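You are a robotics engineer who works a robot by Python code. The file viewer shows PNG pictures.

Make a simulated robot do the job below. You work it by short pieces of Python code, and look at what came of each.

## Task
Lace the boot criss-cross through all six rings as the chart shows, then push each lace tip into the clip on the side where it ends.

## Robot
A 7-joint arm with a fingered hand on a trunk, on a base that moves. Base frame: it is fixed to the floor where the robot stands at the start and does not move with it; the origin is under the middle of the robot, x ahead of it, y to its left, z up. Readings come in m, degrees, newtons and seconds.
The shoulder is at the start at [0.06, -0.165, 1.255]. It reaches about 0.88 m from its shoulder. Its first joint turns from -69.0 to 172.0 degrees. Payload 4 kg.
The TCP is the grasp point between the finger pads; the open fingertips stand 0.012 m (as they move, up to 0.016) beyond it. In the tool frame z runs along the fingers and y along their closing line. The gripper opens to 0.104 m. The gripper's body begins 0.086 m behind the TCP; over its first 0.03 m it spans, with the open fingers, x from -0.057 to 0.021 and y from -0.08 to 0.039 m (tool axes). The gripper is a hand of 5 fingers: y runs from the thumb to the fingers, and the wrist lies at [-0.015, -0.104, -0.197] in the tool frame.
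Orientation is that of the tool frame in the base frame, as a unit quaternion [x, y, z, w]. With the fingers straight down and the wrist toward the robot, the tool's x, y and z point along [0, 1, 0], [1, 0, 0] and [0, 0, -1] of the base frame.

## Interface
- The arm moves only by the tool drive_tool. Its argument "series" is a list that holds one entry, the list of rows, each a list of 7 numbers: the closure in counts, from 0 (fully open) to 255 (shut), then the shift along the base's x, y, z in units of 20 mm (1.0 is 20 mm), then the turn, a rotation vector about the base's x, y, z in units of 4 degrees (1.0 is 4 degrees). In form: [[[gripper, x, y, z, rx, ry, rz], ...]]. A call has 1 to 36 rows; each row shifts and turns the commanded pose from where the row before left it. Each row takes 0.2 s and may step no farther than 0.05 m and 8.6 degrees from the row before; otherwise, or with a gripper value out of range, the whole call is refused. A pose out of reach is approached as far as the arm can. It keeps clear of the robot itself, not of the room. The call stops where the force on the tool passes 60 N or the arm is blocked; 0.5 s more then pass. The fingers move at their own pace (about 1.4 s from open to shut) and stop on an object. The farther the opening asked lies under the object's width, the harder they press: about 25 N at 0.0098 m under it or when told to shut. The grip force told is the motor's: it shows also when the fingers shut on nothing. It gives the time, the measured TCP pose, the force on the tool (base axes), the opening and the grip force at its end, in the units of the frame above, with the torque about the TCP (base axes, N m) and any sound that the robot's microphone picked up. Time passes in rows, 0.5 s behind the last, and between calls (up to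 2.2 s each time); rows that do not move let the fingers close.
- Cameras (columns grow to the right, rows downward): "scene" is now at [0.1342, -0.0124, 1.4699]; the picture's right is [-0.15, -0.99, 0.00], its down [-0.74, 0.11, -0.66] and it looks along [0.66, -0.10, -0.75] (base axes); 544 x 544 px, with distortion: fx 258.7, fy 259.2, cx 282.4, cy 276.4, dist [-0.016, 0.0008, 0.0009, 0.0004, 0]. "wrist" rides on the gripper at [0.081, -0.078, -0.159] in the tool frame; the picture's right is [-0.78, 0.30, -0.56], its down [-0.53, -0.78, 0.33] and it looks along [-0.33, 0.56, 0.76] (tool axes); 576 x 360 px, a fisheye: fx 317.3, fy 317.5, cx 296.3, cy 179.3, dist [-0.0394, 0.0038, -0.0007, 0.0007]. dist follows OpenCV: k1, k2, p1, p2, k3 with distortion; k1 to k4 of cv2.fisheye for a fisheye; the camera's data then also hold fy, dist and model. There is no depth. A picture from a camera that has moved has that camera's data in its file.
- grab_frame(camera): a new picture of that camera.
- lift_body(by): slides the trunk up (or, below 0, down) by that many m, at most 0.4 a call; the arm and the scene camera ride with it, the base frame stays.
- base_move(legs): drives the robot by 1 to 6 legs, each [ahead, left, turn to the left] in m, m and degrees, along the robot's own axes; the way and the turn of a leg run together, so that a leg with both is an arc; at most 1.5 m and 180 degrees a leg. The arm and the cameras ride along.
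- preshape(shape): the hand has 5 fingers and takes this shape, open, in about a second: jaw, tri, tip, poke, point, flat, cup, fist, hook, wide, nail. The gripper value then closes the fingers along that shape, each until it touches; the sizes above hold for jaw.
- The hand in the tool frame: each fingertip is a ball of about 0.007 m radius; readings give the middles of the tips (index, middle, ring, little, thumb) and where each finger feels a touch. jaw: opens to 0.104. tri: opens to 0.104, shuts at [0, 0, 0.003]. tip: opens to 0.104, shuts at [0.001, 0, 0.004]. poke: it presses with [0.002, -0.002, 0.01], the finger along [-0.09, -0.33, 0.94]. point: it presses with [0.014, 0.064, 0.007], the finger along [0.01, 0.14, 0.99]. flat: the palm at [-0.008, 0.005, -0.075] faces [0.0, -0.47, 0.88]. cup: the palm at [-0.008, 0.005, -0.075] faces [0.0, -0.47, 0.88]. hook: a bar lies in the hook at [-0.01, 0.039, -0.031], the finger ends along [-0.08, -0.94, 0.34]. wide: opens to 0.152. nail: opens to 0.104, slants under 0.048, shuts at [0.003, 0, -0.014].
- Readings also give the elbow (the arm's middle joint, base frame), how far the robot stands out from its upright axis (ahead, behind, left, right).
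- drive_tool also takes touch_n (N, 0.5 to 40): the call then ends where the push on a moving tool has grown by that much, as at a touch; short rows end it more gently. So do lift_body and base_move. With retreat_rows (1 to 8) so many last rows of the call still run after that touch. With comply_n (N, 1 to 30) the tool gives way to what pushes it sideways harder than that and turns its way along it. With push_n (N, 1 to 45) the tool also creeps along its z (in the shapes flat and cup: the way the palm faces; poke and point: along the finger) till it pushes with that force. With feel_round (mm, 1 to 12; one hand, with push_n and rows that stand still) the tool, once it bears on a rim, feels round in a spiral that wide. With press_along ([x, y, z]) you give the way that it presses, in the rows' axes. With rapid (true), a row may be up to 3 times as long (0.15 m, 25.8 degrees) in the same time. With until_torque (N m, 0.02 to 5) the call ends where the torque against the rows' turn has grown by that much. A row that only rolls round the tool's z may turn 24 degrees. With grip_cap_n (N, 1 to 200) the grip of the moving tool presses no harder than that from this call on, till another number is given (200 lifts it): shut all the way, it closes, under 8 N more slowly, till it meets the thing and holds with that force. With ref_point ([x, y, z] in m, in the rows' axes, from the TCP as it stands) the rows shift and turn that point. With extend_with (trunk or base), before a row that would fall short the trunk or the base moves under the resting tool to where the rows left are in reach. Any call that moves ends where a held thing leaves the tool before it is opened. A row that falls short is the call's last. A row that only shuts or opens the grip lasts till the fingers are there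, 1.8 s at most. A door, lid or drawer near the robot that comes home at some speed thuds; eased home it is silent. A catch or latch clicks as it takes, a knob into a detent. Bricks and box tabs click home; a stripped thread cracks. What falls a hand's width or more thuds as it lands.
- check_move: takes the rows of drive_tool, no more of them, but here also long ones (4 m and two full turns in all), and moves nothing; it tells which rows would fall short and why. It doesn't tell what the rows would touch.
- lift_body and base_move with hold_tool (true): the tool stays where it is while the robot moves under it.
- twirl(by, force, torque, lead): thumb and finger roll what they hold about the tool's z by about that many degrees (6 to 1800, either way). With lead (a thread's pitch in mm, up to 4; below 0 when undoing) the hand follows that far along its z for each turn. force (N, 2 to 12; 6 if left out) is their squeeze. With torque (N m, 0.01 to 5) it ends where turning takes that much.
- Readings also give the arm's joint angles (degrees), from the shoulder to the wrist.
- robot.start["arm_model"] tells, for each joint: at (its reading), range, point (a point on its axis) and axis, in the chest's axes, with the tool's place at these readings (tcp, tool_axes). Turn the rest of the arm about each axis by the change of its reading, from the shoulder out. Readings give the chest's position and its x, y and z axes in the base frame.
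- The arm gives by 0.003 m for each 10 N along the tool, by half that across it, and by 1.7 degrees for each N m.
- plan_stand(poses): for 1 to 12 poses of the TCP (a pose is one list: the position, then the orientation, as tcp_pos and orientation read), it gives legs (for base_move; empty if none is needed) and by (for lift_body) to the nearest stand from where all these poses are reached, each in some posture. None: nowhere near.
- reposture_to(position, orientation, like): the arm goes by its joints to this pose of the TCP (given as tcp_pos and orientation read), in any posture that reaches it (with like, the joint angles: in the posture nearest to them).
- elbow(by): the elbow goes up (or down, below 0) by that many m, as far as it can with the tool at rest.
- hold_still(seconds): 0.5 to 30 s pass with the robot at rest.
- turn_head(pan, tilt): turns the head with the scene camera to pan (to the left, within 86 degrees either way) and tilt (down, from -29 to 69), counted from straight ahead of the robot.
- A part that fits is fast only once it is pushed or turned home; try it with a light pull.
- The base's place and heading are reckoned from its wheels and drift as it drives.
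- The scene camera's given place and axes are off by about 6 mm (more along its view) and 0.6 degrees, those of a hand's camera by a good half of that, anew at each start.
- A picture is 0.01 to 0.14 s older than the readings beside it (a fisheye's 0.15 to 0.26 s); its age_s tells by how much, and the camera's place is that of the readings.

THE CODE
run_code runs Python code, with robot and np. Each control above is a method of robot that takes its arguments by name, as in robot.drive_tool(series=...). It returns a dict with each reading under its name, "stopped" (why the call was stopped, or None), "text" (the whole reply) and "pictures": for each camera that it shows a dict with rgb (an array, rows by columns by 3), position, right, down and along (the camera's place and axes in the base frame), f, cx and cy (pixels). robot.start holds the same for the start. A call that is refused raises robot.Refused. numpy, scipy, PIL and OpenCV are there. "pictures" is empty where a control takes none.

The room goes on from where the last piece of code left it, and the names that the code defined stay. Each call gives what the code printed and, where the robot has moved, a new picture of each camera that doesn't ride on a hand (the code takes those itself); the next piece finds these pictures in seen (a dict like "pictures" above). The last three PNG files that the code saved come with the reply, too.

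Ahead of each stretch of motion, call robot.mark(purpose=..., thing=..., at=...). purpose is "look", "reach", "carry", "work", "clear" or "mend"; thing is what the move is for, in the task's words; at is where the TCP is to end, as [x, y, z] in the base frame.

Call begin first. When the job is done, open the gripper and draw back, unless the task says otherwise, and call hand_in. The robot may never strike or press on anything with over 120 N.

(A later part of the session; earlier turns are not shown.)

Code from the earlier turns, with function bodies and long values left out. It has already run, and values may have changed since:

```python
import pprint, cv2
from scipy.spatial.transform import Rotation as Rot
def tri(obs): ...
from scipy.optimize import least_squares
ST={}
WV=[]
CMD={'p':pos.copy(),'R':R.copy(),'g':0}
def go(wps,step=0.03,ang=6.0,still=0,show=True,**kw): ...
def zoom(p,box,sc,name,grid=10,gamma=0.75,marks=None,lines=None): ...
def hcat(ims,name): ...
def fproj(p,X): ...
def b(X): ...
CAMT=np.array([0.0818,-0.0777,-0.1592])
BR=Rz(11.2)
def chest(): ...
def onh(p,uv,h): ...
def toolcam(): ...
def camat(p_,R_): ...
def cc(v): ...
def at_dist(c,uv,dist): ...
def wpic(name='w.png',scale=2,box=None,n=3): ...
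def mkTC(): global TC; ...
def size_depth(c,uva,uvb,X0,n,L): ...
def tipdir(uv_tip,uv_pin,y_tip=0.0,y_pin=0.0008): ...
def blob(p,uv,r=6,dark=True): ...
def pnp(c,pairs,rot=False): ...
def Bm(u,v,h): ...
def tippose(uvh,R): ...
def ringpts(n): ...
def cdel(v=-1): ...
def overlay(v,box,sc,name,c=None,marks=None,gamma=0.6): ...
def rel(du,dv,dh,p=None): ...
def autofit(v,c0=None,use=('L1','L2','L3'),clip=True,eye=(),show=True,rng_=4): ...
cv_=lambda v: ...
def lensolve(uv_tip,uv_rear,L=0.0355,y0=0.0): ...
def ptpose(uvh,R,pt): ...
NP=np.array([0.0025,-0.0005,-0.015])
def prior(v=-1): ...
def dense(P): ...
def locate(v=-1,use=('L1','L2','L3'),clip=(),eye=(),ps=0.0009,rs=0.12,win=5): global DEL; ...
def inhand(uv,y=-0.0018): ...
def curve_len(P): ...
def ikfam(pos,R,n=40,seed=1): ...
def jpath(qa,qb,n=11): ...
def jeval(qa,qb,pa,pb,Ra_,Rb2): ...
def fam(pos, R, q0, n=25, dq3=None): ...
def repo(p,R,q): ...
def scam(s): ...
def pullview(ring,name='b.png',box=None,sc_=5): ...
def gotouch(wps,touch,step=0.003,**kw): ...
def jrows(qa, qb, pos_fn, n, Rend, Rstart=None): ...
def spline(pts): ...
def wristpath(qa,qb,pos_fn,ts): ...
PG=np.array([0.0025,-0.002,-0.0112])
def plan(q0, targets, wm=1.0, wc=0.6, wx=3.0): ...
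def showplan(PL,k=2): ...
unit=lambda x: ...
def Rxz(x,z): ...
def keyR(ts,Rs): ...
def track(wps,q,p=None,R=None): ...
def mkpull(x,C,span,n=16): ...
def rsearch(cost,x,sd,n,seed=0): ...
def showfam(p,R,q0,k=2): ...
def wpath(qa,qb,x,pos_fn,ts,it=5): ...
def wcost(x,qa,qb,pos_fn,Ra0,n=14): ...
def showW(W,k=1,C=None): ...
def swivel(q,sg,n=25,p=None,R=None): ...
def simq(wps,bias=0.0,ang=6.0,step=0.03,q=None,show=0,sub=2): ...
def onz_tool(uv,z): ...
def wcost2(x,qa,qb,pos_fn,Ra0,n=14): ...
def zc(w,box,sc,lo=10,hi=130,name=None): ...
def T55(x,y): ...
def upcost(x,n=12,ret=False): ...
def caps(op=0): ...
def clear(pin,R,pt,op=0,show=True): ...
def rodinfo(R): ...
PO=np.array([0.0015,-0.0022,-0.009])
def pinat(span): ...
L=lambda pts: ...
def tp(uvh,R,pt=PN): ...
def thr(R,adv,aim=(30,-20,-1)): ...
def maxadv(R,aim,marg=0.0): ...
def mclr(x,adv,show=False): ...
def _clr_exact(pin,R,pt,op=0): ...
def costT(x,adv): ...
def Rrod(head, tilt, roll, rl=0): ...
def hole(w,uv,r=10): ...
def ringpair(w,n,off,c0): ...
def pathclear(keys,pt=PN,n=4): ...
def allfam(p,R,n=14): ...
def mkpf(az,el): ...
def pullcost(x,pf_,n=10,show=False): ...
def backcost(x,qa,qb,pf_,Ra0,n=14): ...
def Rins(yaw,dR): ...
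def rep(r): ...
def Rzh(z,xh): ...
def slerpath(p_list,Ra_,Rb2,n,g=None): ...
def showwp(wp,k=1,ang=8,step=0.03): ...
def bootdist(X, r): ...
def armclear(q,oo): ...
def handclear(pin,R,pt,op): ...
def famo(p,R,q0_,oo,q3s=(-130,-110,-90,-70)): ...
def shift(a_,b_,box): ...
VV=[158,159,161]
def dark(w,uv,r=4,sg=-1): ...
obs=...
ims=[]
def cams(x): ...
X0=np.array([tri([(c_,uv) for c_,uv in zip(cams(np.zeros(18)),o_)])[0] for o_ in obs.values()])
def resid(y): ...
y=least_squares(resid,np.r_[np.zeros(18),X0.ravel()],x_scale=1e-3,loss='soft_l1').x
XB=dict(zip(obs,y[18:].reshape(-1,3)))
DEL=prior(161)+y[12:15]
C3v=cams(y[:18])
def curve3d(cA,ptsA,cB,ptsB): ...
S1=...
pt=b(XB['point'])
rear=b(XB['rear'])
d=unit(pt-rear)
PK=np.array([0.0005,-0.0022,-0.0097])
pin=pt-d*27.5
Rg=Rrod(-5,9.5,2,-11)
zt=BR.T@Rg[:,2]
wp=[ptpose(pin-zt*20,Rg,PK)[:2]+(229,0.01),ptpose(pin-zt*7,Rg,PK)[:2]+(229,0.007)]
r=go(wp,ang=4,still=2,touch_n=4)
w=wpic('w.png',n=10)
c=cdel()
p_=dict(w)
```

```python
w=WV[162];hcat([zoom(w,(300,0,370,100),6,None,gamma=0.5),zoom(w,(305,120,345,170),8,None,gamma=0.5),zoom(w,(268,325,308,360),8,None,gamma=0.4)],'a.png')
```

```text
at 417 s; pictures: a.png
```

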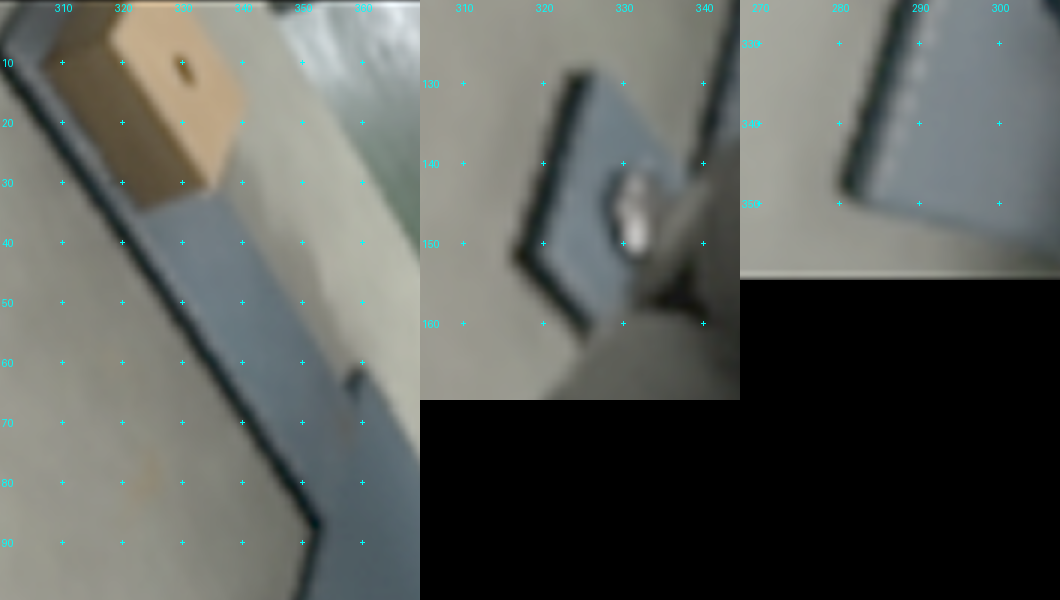

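```python
c=locate(162,use=(),eye=[(XB['holder'],(330.4,11.2)),(XB['inner'],(353,87.3)),(XB['tabc'],(317.5,151.5)),(XB['corner'],(281.3,348.6)),(XB['point'],(256.8,214.5))])
for X in (pt,pin): print(np.round(CMD['R'].T@(Bm(*X)-CMD['p']-DEL)*1000,1),np.round(fproj(c,Bm(*X))[0],1))
r=gotouch([ptpose(pin,Rg,PK)],3,step=0.0025);rep(r);print(r['stopped'])
w=wpic(None,n=10);c=cdel()
def zcm(w,box,sc,name,marks,lo=5,hi=110):
    p_=dict(w);p_['rgb']=np.clip((w['rgb'].astype(float)-lo)/(hi-lo)*255,0,255).astype(np.uint8);return zoom(p_,box,sc,name,gamma=1,marks=marks)
zcm(w,(240,195,340,290),10,'z.png',list(fproj(c,np.array([Bm(*pt),Bm(*pin),Bm(*rear)]))))
```

```text
DEL [-1.   3.9  5. ] vs prior [-1.2 -0.5  1.4] rms 0.19 NP [  51.  -107.8 -183.2]
[30.2 -3.3 -7.5] [256.9 214.4]
[ 3.2 -2.7 -2.2] [289.7 238.3]
t 417.9 stop None p [0.8021, -0.1426, 0.7809] F [0.1, -0.5, -0.1] w 0.0122 g 0.1 q [76.7, 49.2, -121.3, 42.4, -50.9, 94.4, -18.1] elb [0.6297, -0.1614, 1.1441]
    moment: [0.0, 0.0, 0.02]
    width: 0.0122
    grasp_force: 0.1
    fingertips: [[0.0031, 0.0127, -0.0142], [-0.0071, -0.0028, -0.0466], [-0.0253, -0.0072, -0.0548], [-0.0362, -0.008, -0.0618], [0.003, -0.0139, -0.0147]]
None
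WV 163 given-cmd [2.2 4.5 1.9]
at 418 s; pictures: scene, z.png
```

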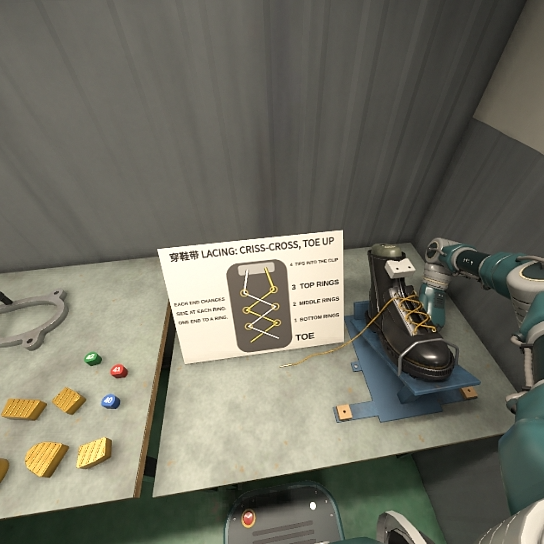

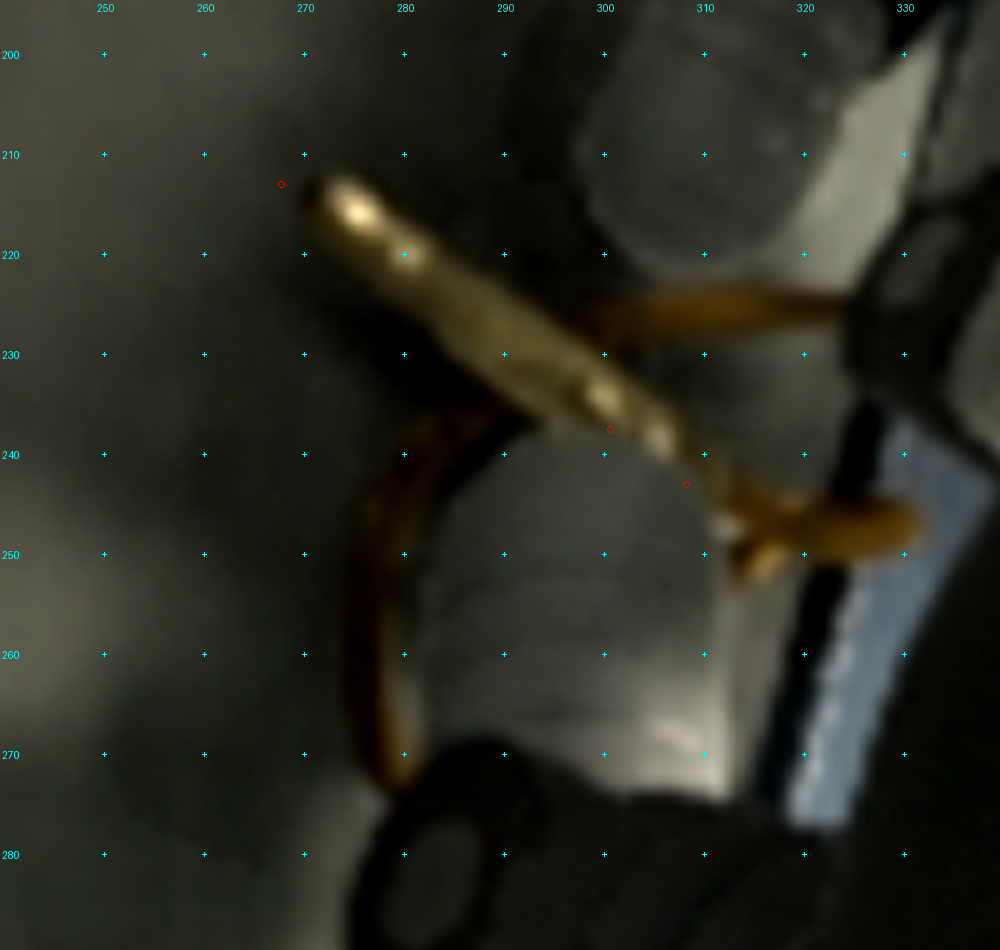

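```python
a_=cv2.cvtColor(WV[162]['rgb'],cv2.COLOR_RGB2GRAY).astype(np.float32);b_=cv2.cvtColor(w['rgb'],cv2.COLOR_RGB2GRAY).astype(np.float32)
def shift2(a_,b_,box,g):
    x0,y0,x1,y1=box;M=np.eye(2,3,dtype=np.float32);M[0,2]=x0+g[0];M[1,2]=y0+g[1]
    _,M=cv2.findTransformECC(a_[y0:y1,x0:x1].copy(),b_,M,cv2.MOTION_TRANSLATION,(3,100,1e-5),None,3);return M[:,2]-[x0,y0]
pr=[]
for n,uv,box in (('holder',(330.4,11.2),(320,4,342,24)),('inner',(353,87.3),(343,76,362,98)),('tabc',(317.5,151.5),(312,134,324,156)),('corner',(281.3,348.6),(274,338,292,354))):
    g=fproj(c,XB[n])[0]-np.array(uv);sh=shift2(a_,b_,box,g);print(n,np.round(sh-g,1));pr.append((XB[n],np.array(uv)+sh))
c=locate(163,use=(),eye=pr+[(XB['point'],(270.8,213.3))])
for X in (pt,pin): print(np.round(CMD['R'].T@(Bm(*X)-CMD['p']-DEL)*1000,1),np.round(fproj(c,Bm(*X))[0],1))
print((ptpose(pin,Rg,PK)[0]-CMD['p'])@BR*1000)
```

```text
holder [3.1 0.7]
inner [ 1.9 -0.3]
tabc [ 2.3 -0.7]
corner [2.4 0.2]
DEL [-0.6  3.2  3.4] vs prior [-1.7 -0.5  1.5] rms 0.45 NP [  52.2 -108.5 -192.8]
[ 26.4  -2.4 -16.3] [270.9 212.8]
[ -0.6  -1.8 -11. ] [303.5 237.4]
[-0.385   0.6273  1.6075]
at 418 s; pictures: none, as the robot has not moved
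```

```python
r=go([(rel(-0.3,1.0,1.8),None,None),(None,None,None),(None,None,255)],still=3,grip_cap_n=3);rep(r)
w=wpic(None,n=10)
zcm(w,(240,195,340,290),10,'z.png',[])
```

```text
t 419.9 stop None p [0.8011, -0.1428, 0.7824] F [0.1, -0.4, 0.3] w 0.0 g 3.0 q [77.1, 49.5, -121.3, 43.1, -51.0, 94.4, -17.8] elb [0.6305, -0.1627, 1.1463]
  err mm [-0.2  0.8  3.3] deg [ 0.45 -0.18  0.67]
    mean force: [-0.12, -0.01, 0.08]
    moment: [0.0, -0.01, 0.02]
    width: 0.0
    grasp_force: 3.0
    fingertips: [[0.0046, 0.004, -0.0135], [-0.0083, -0.0032, -0.0525], [-0.0249, -0.0067, -0.0603], [-0.0371, -0.0069, -0.0667], [0.0026, -0.0076, -0.0144]]
WV 164 given-cmd [1.7 3.6 1.8]
at 420 s; pictures: scene, z.png
```

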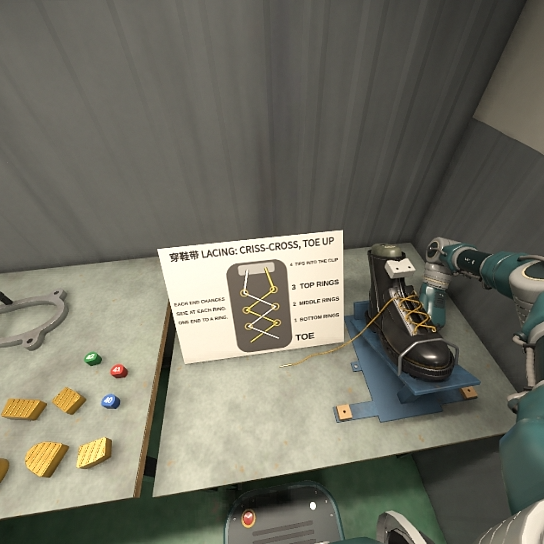

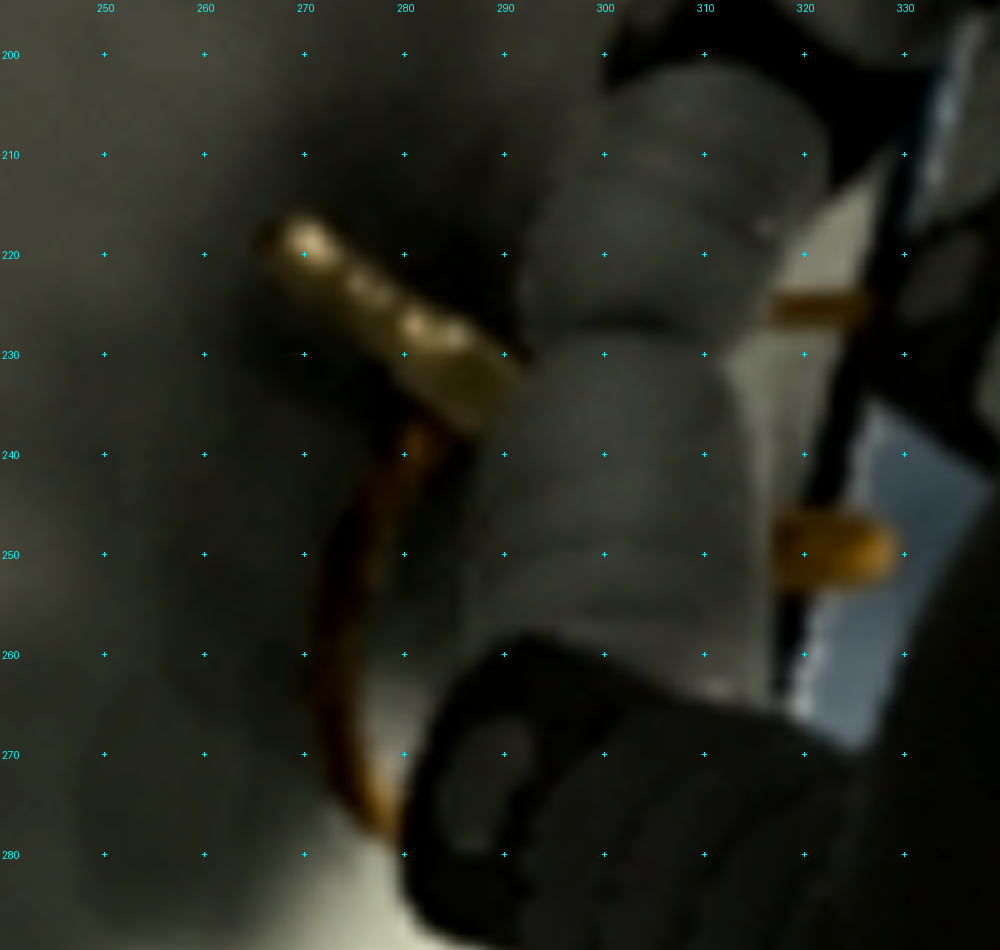

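```python
r=go([(None,None,229)],still=3);rep(r)
w=wpic(None,n=6);I1=zcm(w,(250,200,340,280),7,None,[])
r=gotouch([(rel(0,1.3,-3.2),None,None)],3,step=0.002);rep(r);print(r['stopped'])
w=wpic(None,n=10);I2=zcm(w,(250,200,340,280),7,None,[]);hcat([I1,I2],'z.png')
```

```text
t 421.3 stop None p [0.8011, -0.1428, 0.7824] F [0.3, 0.4, 0.3] w 0.0115 g 0.0 q [77.1, 49.5, -121.3, 43.1, -51.0, 94.4, -17.8] elb [0.6305, -0.1627, 1.1463]
  err mm [-0.2  0.8  3.3] deg [ 0.45 -0.18  0.67]
    mean force: [0.11, -0.1, 0.26]
    moment: [0.02, 0.02, 0.01]
    width: 0.0115
    grasp_force: 0.0
    fingertips: [[0.0035, 0.0124, -0.0143], [-0.0088, -0.0041, -0.0476], [-0.0248, -0.0065, -0.0556], [-0.0365, -0.0084, -0.0624], [0.0026, -0.0134, -0.0156]]
WV 165 given-cmd [1.7 3.6 1.8]
t 422.1 stop None p [0.8016, -0.139, 0.7799] F [-0.5, -0.4, 0.5] w 0.0115 g 0.0 q [76.7, 49.2, -121.2, 42.9, -50.9, 94.1, -17.8] elb [0.6281, -0.1625, 1.1481]
    moment: [-0.01, -0.03, 0.02]
    width: 0.0115
    grasp_force: 0.0
    fingertips: [[0.0035, 0.0124, -0.0143], [-0.0088, -0.0041, -0.0476], [-0.0248, -0.0065, -0.0556], [-0.0365, -0.0084, -0.0624], [0.0026, -0.0134, -0.0156]]
None
WV 166 given-cmd [1.2 3.3 3.8]
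at 422 s; pictures: scene, z.png
```

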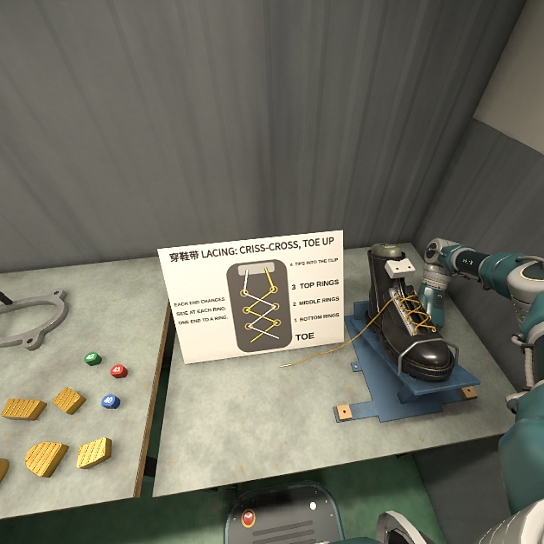

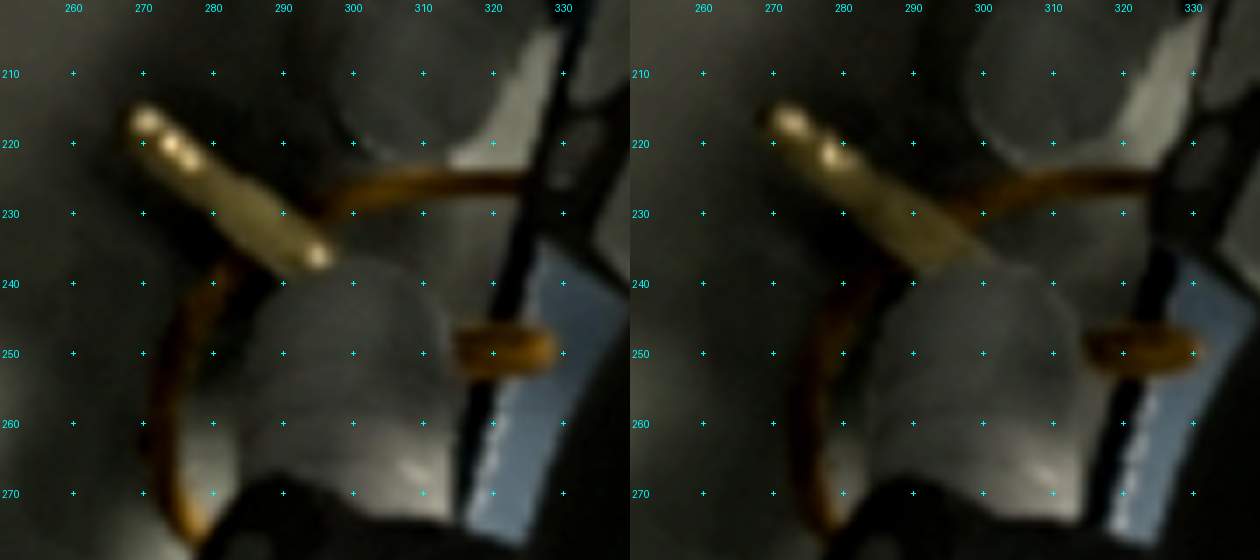

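```python
DEL=prior(166)+BR@np.array([-1.5,-0.5,1.5])/1000;c=cdel(166);print(DEL@BR*1000,b(CMD['p']+DEL+CMD['R']@NP))
print(np.round(fproj(c,np.array([XB[n] for n in ('holder','inner','tabc','corner')])),1))
for hh in (-200.3,-197,-194): print(hh,np.round(b(onh(c,(268.3,215.3),hh)),1),np.round(b(onh(c,(295,236),hh)),1))
Rf=Rrod(-3,0,2,2);pinF=np.array([53,-124,-200.])
print(handclear(pinF,Rf,PO,12),b(Bm(*pinF)+Rf@(CAMT-PO)).round())
wp=[(rel(0,-5,7),None,None,0.008),ptpose(pinF+[0,2,10],Rf,PO)+(0.006,)];showwp(wp+[ptpose(pinF,Rf,PO),ptpose(pinF+[-25,-42,0],Rrod(-3,0,2,7),PO)],1,5)
cur=b(CMD['p']+DEL+CMD['R']@PO)
for t in (0.25,0.5,0.75):
    R_=Rot.from_rotvec(Rot.from_matrix(Rf@CMD['R'].T).as_rotvec()*t).as_matrix()@CMD['R'];print(handclear((cur+[0,-5,7])*(1-t)+(pinF+[0,2,10])*t,R_,PO,12))
```

```text
[-1.3814  2.0184  5.3064] [  51.0784 -107.2615 -192.1924]
[[338.6   7. ]
 [361.   84.9]
 [327.9 149.1]
 [292.4 352. ]]
-200.3 [  52.7 -130.4 -200.3] [  52.7 -104.4 -200.3]
-197 [  54.4 -133.5 -197. ] [  54.4 -108.2 -197. ]
-194 [  56.  -136.3 -194. ] [  56.  -111.7 -194. ]
((np.float64(4.4), 'palm'), (np.float64(3.4), 'index0')) [ 119. -203.  -45.]
0 [  76   48 -121   40  -51   95  -18] tcp [  53 -104 -207] cam [ 114 -243  -84] wr [ 145 -168  -14] elb [-116  -88  154] g [0.35 0.03 0.94]
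1 [  77   49 -121   40  -51   95  -18] tcp [  53 -107 -204] cam [ 114 -245  -81] wr [ 145 -171  -10] elb [-117  -89  156] g [0.35 0.03 0.94]
2 [  79   49 -123   44  -54   93  -14] tcp [  53 -110 -204] cam [ 115 -238  -71] wr [ 147 -158   -6] elb [-117  -91  164] g [0.28 0.04 0.96]
3 [  80   49 -125   48  -56   91   -9] tcp [  53 -113 -204] cam [ 117 -230  -62] wr [ 148 -145   -4] elb [-116  -92  170] g [0.2  0.04 0.98]
4 [  82   49 -126   50  -59   90   -5] tcp [  53 -116 -204] cam [ 118 -222  -53] wr [ 149 -132   -3] elb [-114  -91  175] g [0.12 0.04 0.99]
5 [  83   49 -128   53  -62   89   -1] tcp [  53 -119 -204] cam [ 119 -212  -46] wr [ 150 -119   -3] elb [-112  -90  180] g [0.04 0.04 1.  ]
6 [  84   48 -130   55  -64   88    3] tcp [  53 -123 -204] cam [ 120 -203  -40] wr [ 151 -106   -4] elb [-108  -87  183] g [-0.03  0.03  1.  ]
7 [  82   47 -130   53  -64   87    2] tcp [  53 -125 -214] cam [ 120 -205  -50] wr [ 151 -108  -14] elb [-106  -83  176] g [-0.03  0.03  1.  ]
8 [  83   49 -131   54  -66   86    3] tcp [  40 -146 -214] cam [ 108 -219  -47] wr [ 139 -121  -15] elb [-114  -92  179] g [-0.08  0.03  1.  ]
9 [  84   51 -132   55  -68   85    4] tcp [  28 -167 -214] cam [  96 -233  -44] wr [ 127 -134  -17] elb [-122  -99  182] g [-0.12  0.03  0.99]
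err 0.0 maxdq [2. 2. 2. 4. 3. 2. 5.]
((np.float64(7.7), 'little0'), (np.float64(12.6), 'index0'))
((np.float64(6.2), 'little0'), (np.float64(12.9), 'index0'))
((np.float64(5.4), 'little0'), (np.float64(13.2), 'index0'))
at 422 s; pictures: none, as the robot has not moved
```

```python
Rf=Rrod(-3,0,2,-4);pinF=np.array([53,-124.5,-200.])
print(handclear(pinF,Rf,PO,12))
wp=[(rel(0,-5,6),None,None,0.008),ptpose(pinF+[0,1,9],Rf,PO)+(0.006,)]
r=go(wp,ang=4,still=2,touch_n=4);rep(r)
w=wpic('w.png',n=10);c=cdel()
zcm(w,(245,200,345,285),10,'z.png',list(fproj(c,np.array([Bm(52.7,-130.4,-200.3),Bm(54.4,-133.5,-197),Bm(56,-136.3,-194)]))))
print(np.round(fproj(c,np.array([XB[n] for n in ('holder','inner','tabc','corner')])),1))
```

```text
((np.float64(11.3), 'little1'), (np.float64(3.3), 'index0'))
t 424.0 stop None p [0.8044, -0.1615, 0.785] F [-0.6, -0.4, 0.4] w 0.0115 g 0.1 q [81.1, 49.9, -123.8, 52.1, -63.9, 90.3, -3.4] elb [0.6326, -0.1632, 1.1666]
  err mm [-0.3  2.1  3.6] deg [0.86 0.28 0.85]
    mean force: [-0.25, 0.15, -0.08]
    moment: [0.0, 0.01, 0.01]
    width: 0.0115
    grasp_force: 0.1
    fingertips: [[0.0035, 0.0124, -0.0143], [-0.0088, -0.0041, -0.0476], [-0.0248, -0.0065, -0.0556], [-0.0365, -0.0084, -0.0624], [0.0026, -0.0134, -0.0156]]
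WV 167 given-cmd [-0.4  3.8  2.2]
[[336.3  35.1]
 [375.8 104.4]
 [342.3 169.2]
 [317.  360.6]]
at 424 s; pictures: scene, w.png, z.png
```

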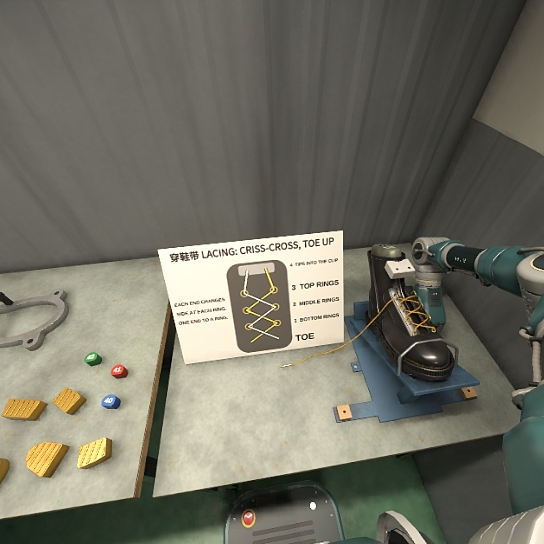

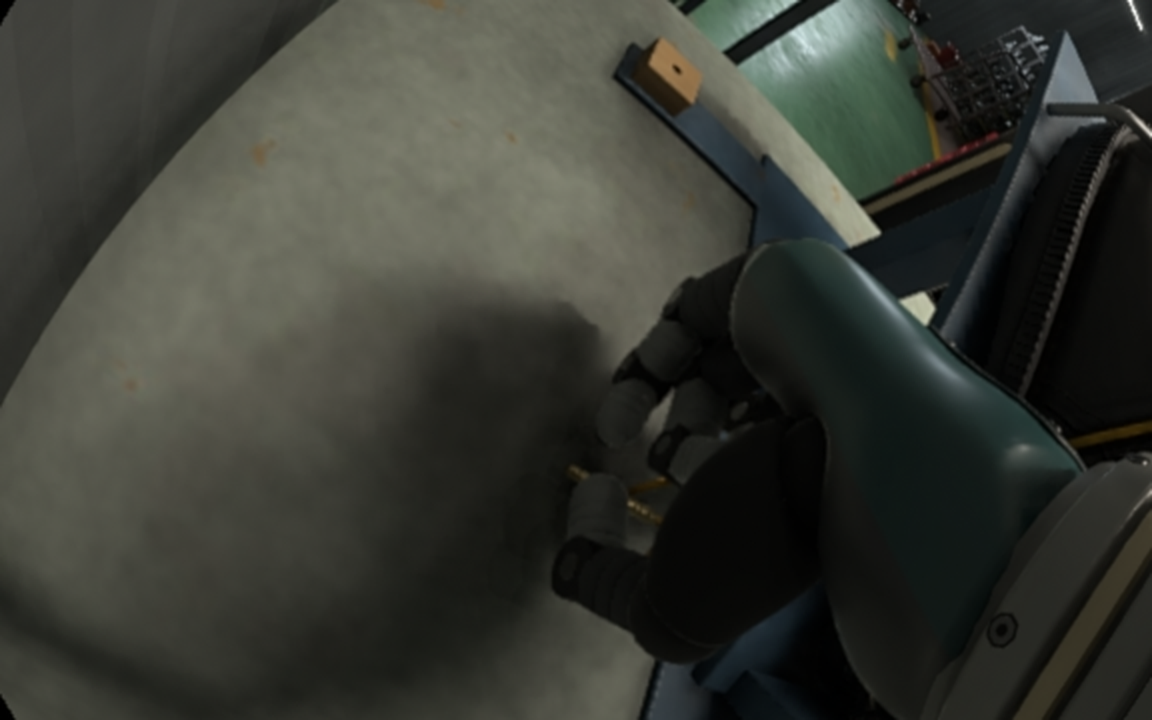

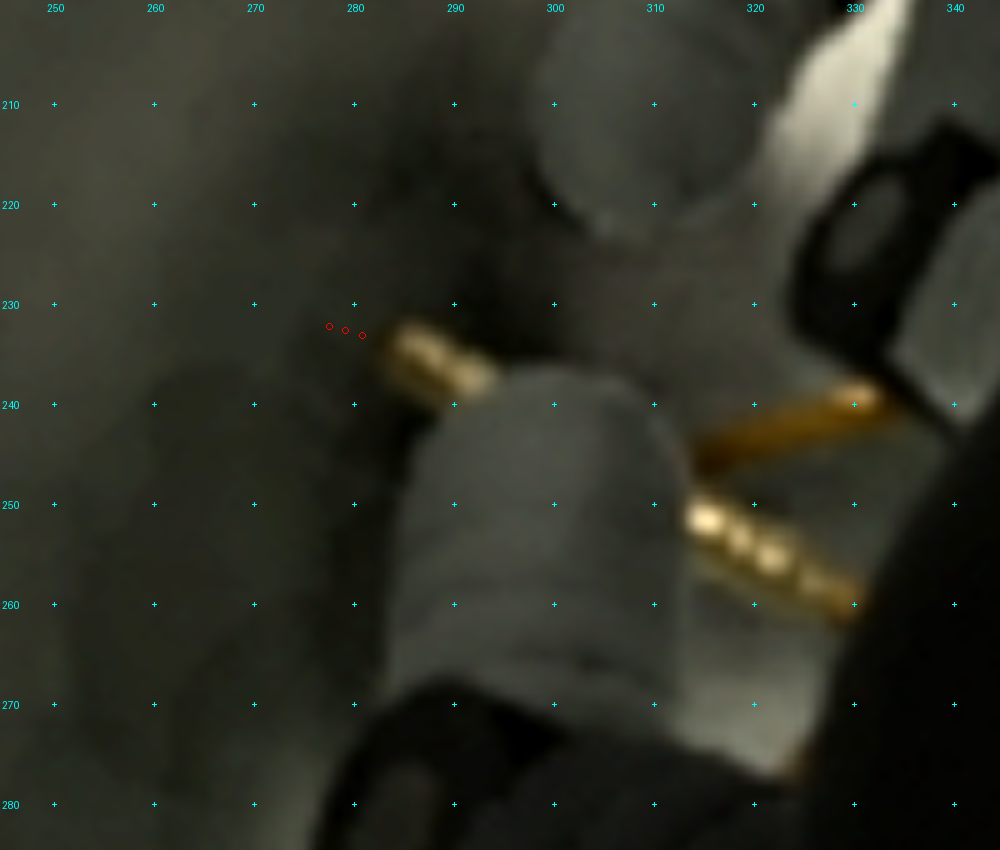

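```python
c=locate(167,use=(),eye=[(XB['holder'],dark(w,(338.5,34.7),3)),(XB['inner'],(378,103.7)),(Bm(52.7,-130.4,-200.3),(283,233.3))])
print(np.round(b(onh(c,(283,233.3),-200.3)),1),np.round(b(onh(c,(327.5,259),-197)),1))
r=gotouch([ptpose((52.7,-124.5,-203.5),Rf,PO)],2.5,step=0.0025);rep(r);print(r['stopped'],b(CMD['p']+DEL+CMD['R']@PO))
w=wpic(None,n=10);c=cdel()
zcm(w,(245,200,345,285),10,'z.png',list(fproj(c,np.array([Bm(52.7,-130.4,-200.3)]))))
```

```text
DEL [-1.9  2.1  2.6] vs prior [-0.4 -0.9  0.4] rms 0.18 NP [  50.5 -125.  -187.9]
[  52.7 -130.4 -200.3] [  54.1  -94.9 -197. ]
t 425.2 stop None p [0.8048, -0.1628, 0.7746] F [0.2, 0.2, 0.5] w 0.0115 g 0.1 q [79.5, 49.0, -123.5, 50.0, -63.5, 89.7, -4.5] elb [0.6335, -0.161, 1.1549]
    moment: [-0.03, -0.03, -0.01]
    width: 0.0115
    grasp_force: 0.1
    fingertips: [[0.0035, 0.0124, -0.0143], [-0.0088, -0.0041, -0.0476], [-0.0248, -0.0065, -0.0556], [-0.0365, -0.0084, -0.0624], [0.0026, -0.0134, -0.0156]]
None [  52.7 -124.5 -203.5]
WV 168 given-cmd [0.9 3.2 2.6]
at 425 s; pictures: scene, z.png
```

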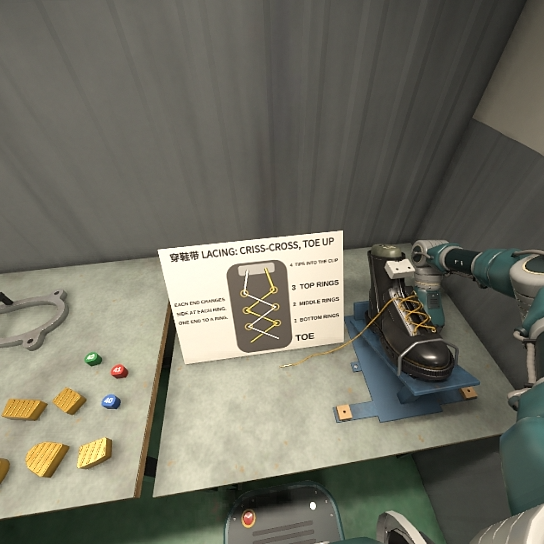

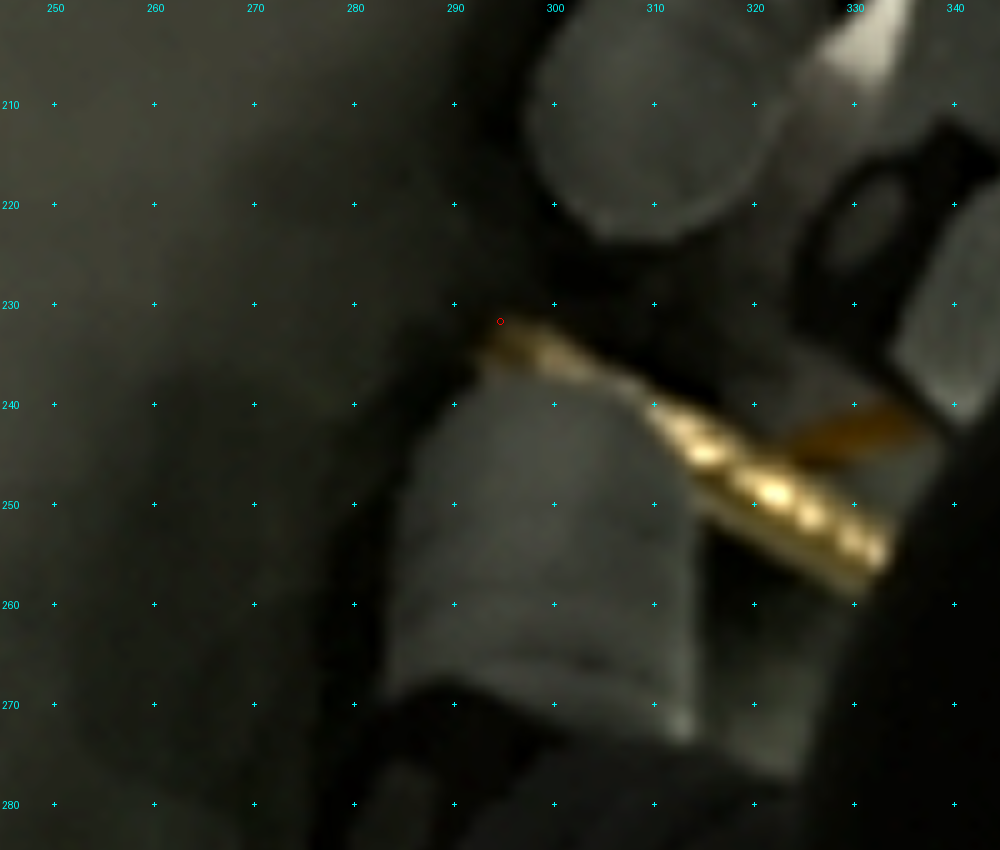

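```python
r=gotouch([(rel(0,3,-0.5),None,None),(rel(0,3,-3.5),None,None)],2.5,step=0.0015);rep(r);print(r['stopped'],b(CMD['p']+DEL+CMD['R']@PO),ST['p'])
w=wpic(None,n=6);I1=zcm(w,(255,200,345,280),7,None,[])
if r['stopped']:
    r=go([(rel(0,0,-0.6),None,None),(None,None,255)],still=3,grip_cap_n=3);rep(r)
    w=wpic(None,n=6)
I2=zcm(w,(255,200,345,280),7,None,[]);hcat([I1,I2],'z.png')
```

```text
t 427.0 stop stopped in row 5: the force on the tool changed by as much as was asked; the commanded pose now lies on the row's line, as far along as the tool got p [0.804, -0.1611, 0.7738] F [0.0, -1.0, 0.9] w 0.0116 g 0.0 q [79.5, 49.0, -123.4, 50.5, -63.6, 89.6, -4.1] elb [0.6335, -0.161, 1.1549]
    moment: [0.0, 0.05, 0.01]
    width: 0.0116
    grasp_force: 0.0
    fingertips: [[0.0035, 0.0124, -0.0143], [-0.0088, -0.0041, -0.0476], [-0.0248, -0.0065, -0.0556], [-0.0365, -0.0084, -0.0624], [0.0026, -0.0134, -0.0156]]
    touch: [[0.0063, 0.0163, -0.0065], -, -, -, -]
stopped in row 5: the force on the tool changed by as much as was asked; the commanded pose now lies on the row's line, as far along as the tool got [  52.7    -122.5    -203.8333] [ 0.804  -0.1611  0.7738]
WV 169 given-cmd [-0.6  3.3  2.7]
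t 428.7 stop None p [0.8039, -0.1608, 0.7738] F [-1.8, -0.4, 2.4] w 0.0 g 2.3 q [79.5, 48.9, -123.4, 50.4, -63.6, 89.6, -4.1] elb [0.6335, -0.161, 1.1549]
  err mm [-0.9  1.9  3.2] deg [0.86 0.28 0.85]
    mean force: [-1.08, 0.0, 2.62]
    moment: [0.0, -0.02, -0.01]
    width: 0.0
    grasp_force: 2.3
    fingertips: [[0.004, 0.0048, -0.0139], [-0.0075, -0.0038, -0.0532], [-0.0252, -0.0054, -0.0604], [-0.0371, -0.0075, -0.0659], [0.0019, -0.0084, -0.0154]]
    touch: [[0.0044, 0.0051, -0.0076], -, -, -, [0.0014, -0.002, -0.0095]]
WV 170 given-cmd [-0.7  3.6  3.2]
at 429 s; pictures: scene, z.png
```

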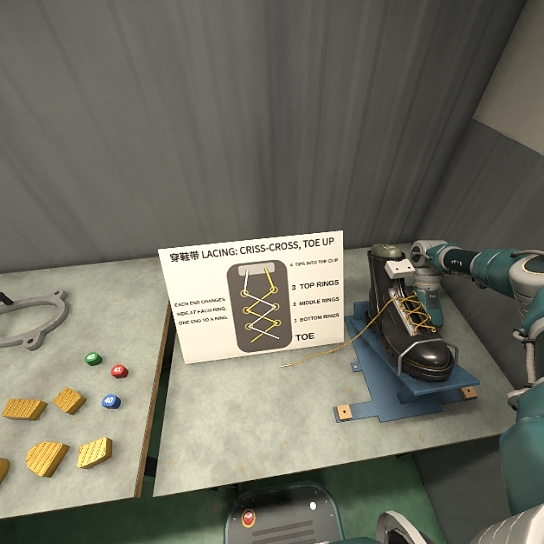

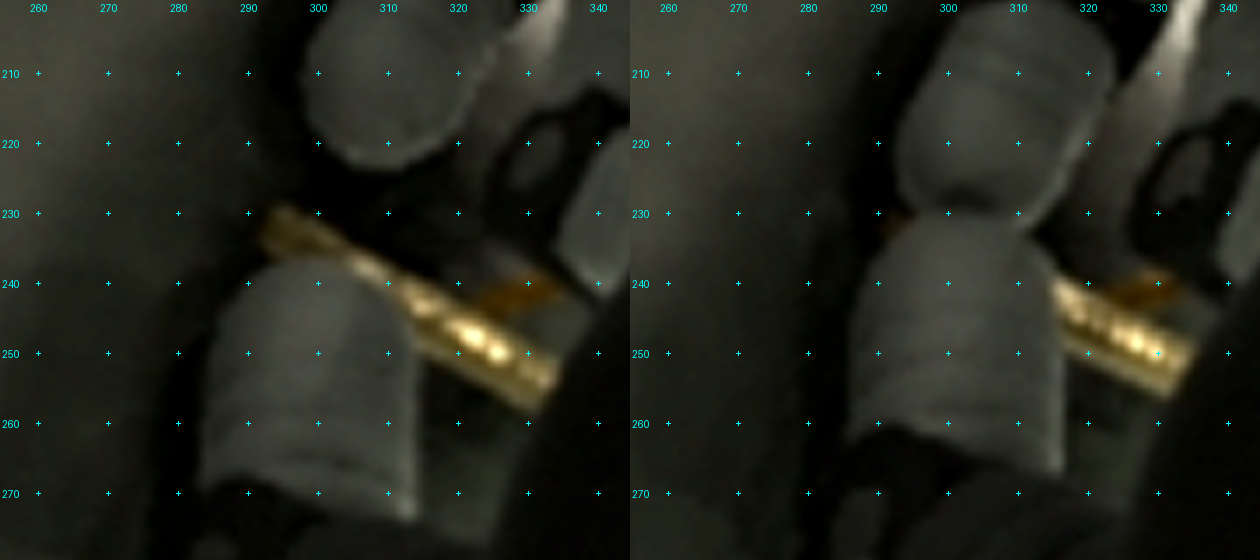

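```python
HTR=b(CMD['p']+DEL+CMD['R']@PO)[2]+0.6;print(HTR)
Rf2=Rrod(-3,0,2,3)
wp=[(rel(0,-1,6),None,None,0.003),ptpose((42,-146,HTR+9),Rrod(-3,0,2,0),PO)+(0.007,),ptpose((30,-168,HTR+5),Rf2,PO)+(0.007,)]
print(b(wp[-1][0]+Rf2@CAMT))
r=go(wp,ang=4,still=1);rep(r)
w=wpic('w.png',n=6);zcm(w,(255,190,365,290),8,'z.png',[])
```

```text
-203.83333333333337
[  98.1304 -246.0028  -44.6917]
t 431.2 stop None p [0.7905, -0.2091, 0.7787] F [0.8, 0.1, 0.5] w 0.0 g 3.0 q [80.5, 53.4, -123.6, 54.3, -71.2, 88.8, 0.2] elb [0.6191, -0.1812, 1.1656]
  err mm [-1.   3.7  2.6] deg [0.47 0.23 0.7 ]
    moment: [0.05, 0.01, 0.01]
    width: 0.0
    grasp_force: 3.0
    fingertips: [[0.004, 0.0048, -0.0139], [-0.0082, -0.0031, -0.0532], [-0.0252, -0.0054, -0.0604], [-0.0371, -0.0075, -0.0659], [0.0019, -0.0084, -0.0154]]
    touch: [[0.0011, -0.0018, -0.0089], -, -, -, [0.0014, -0.0029, -0.0088]]
WV 171 given-cmd [0.5 5.1 2.2]
at 431 s; pictures: scene, w.png, z.png
```

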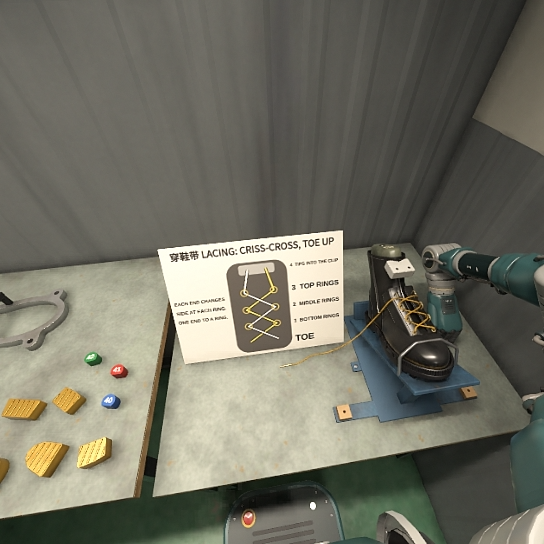

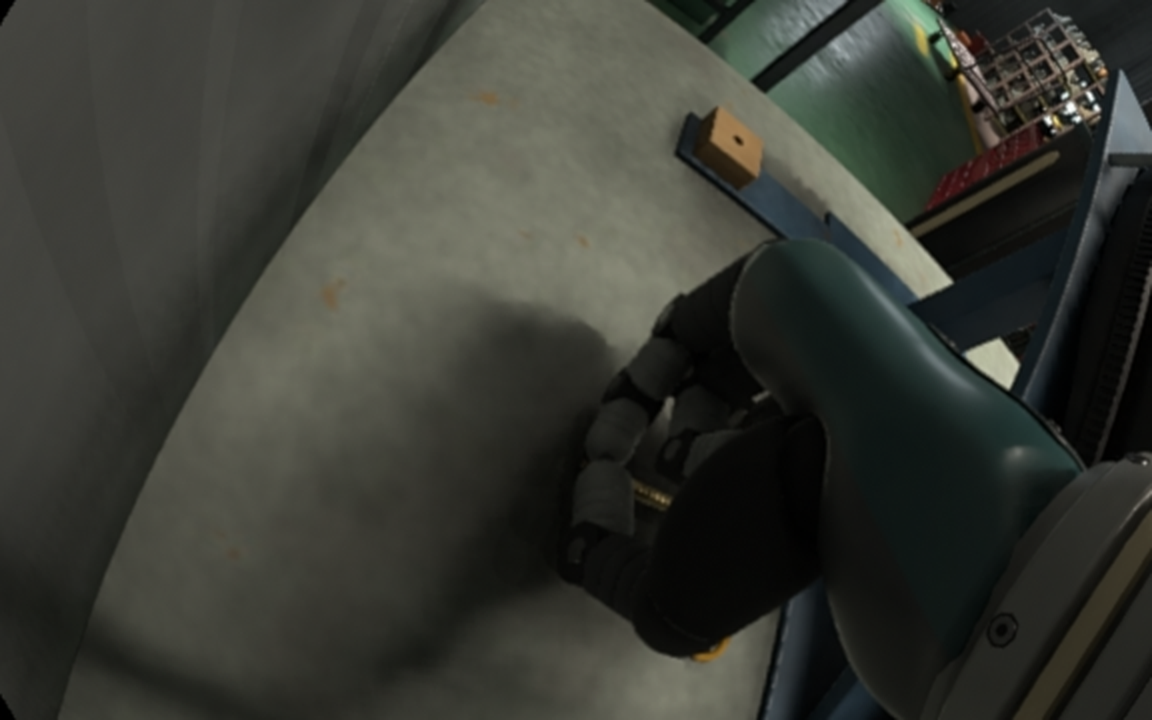

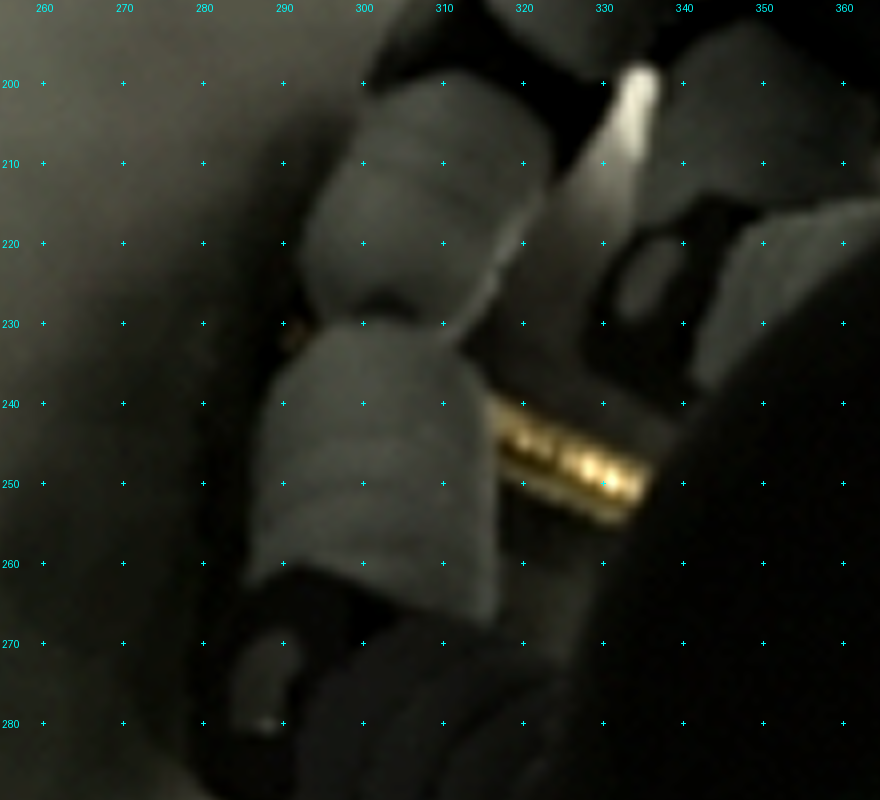

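```python
r=go([(rel(0,0,-4.2),None,None)],step=0.0025)
r=go([(None,None,229)],still=3);rep(r)
r=go([(rel(0,3,5),None,None,0.005),(rel(0,23,6),None,None,0.008)],still=2);rep(r)
w=wpic('w.png',n=8);zcm(w,(235,190,355,290),8,'z.png',[])
```

```text
t 432.0 stop None p [0.7894, -0.2092, 0.7741] F [-0.4, 0.1, 0.0] w 0.0 g 3.0 q [79.8, 53.1, -123.6, 53.8, -71.1, 88.4, -0.1] elb [0.6181, -0.1808, 1.159]
  err mm [-2.1  3.6  2.2] deg [0.47 0.23 0.7 ]
t 433.8 stop None p [0.7894, -0.2094, 0.7741] F [-0.2, -0.1, -0.2] w 0.0111 g 0.1 q [79.8, 53.1, -123.6, 53.8, -71.1, 88.4, -0.1] elb [0.6181, -0.1808, 1.159]
  err mm [-2.1  3.4  2.2] deg [0.47 0.23 0.7 ]
    mean force: [-0.09, -0.11, -0.01]
    moment: [0.02, -0.01, -0.01]
    width: 0.0111
    grasp_force: 0.1
    fingertips: [[0.0028, 0.013, -0.0131], [-0.0086, -0.0032, -0.047], [-0.0249, -0.0072, -0.0542], [-0.0364, -0.0076, -0.0621], [0.0018, -0.0127, -0.0157]]
t 435.3 stop None p [0.7854, -0.1874, 0.7794] F [0.3, -0.3, 0.3] w 0.0111 g 0.0 q [81.5, 53.8, -123.3, 59.3, -71.7, 88.4, 4.6] elb [0.6161, -0.182, 1.1671]
  err mm [-1.7  2.9  1.5] deg [0.31 0.22 0.7 ]
    mean force: [-0.04, 0.13, 0.26]
    moment: [0.04, 0.01, -0.01]
    width: 0.0111
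    grasp_force: 0.0
    fingertips: [[0.0028, 0.013, -0.0131], [-0.0086, -0.0032, -0.047], [-0.0249, -0.0072, -0.0542], [-0.0364, -0.0076, -0.0621], [0.0018, -0.0127, -0.0157]]
WV 172 given-cmd [-0.4  5.5  1.5]
at 436 s; pictures: scene, w.png, z.png
```

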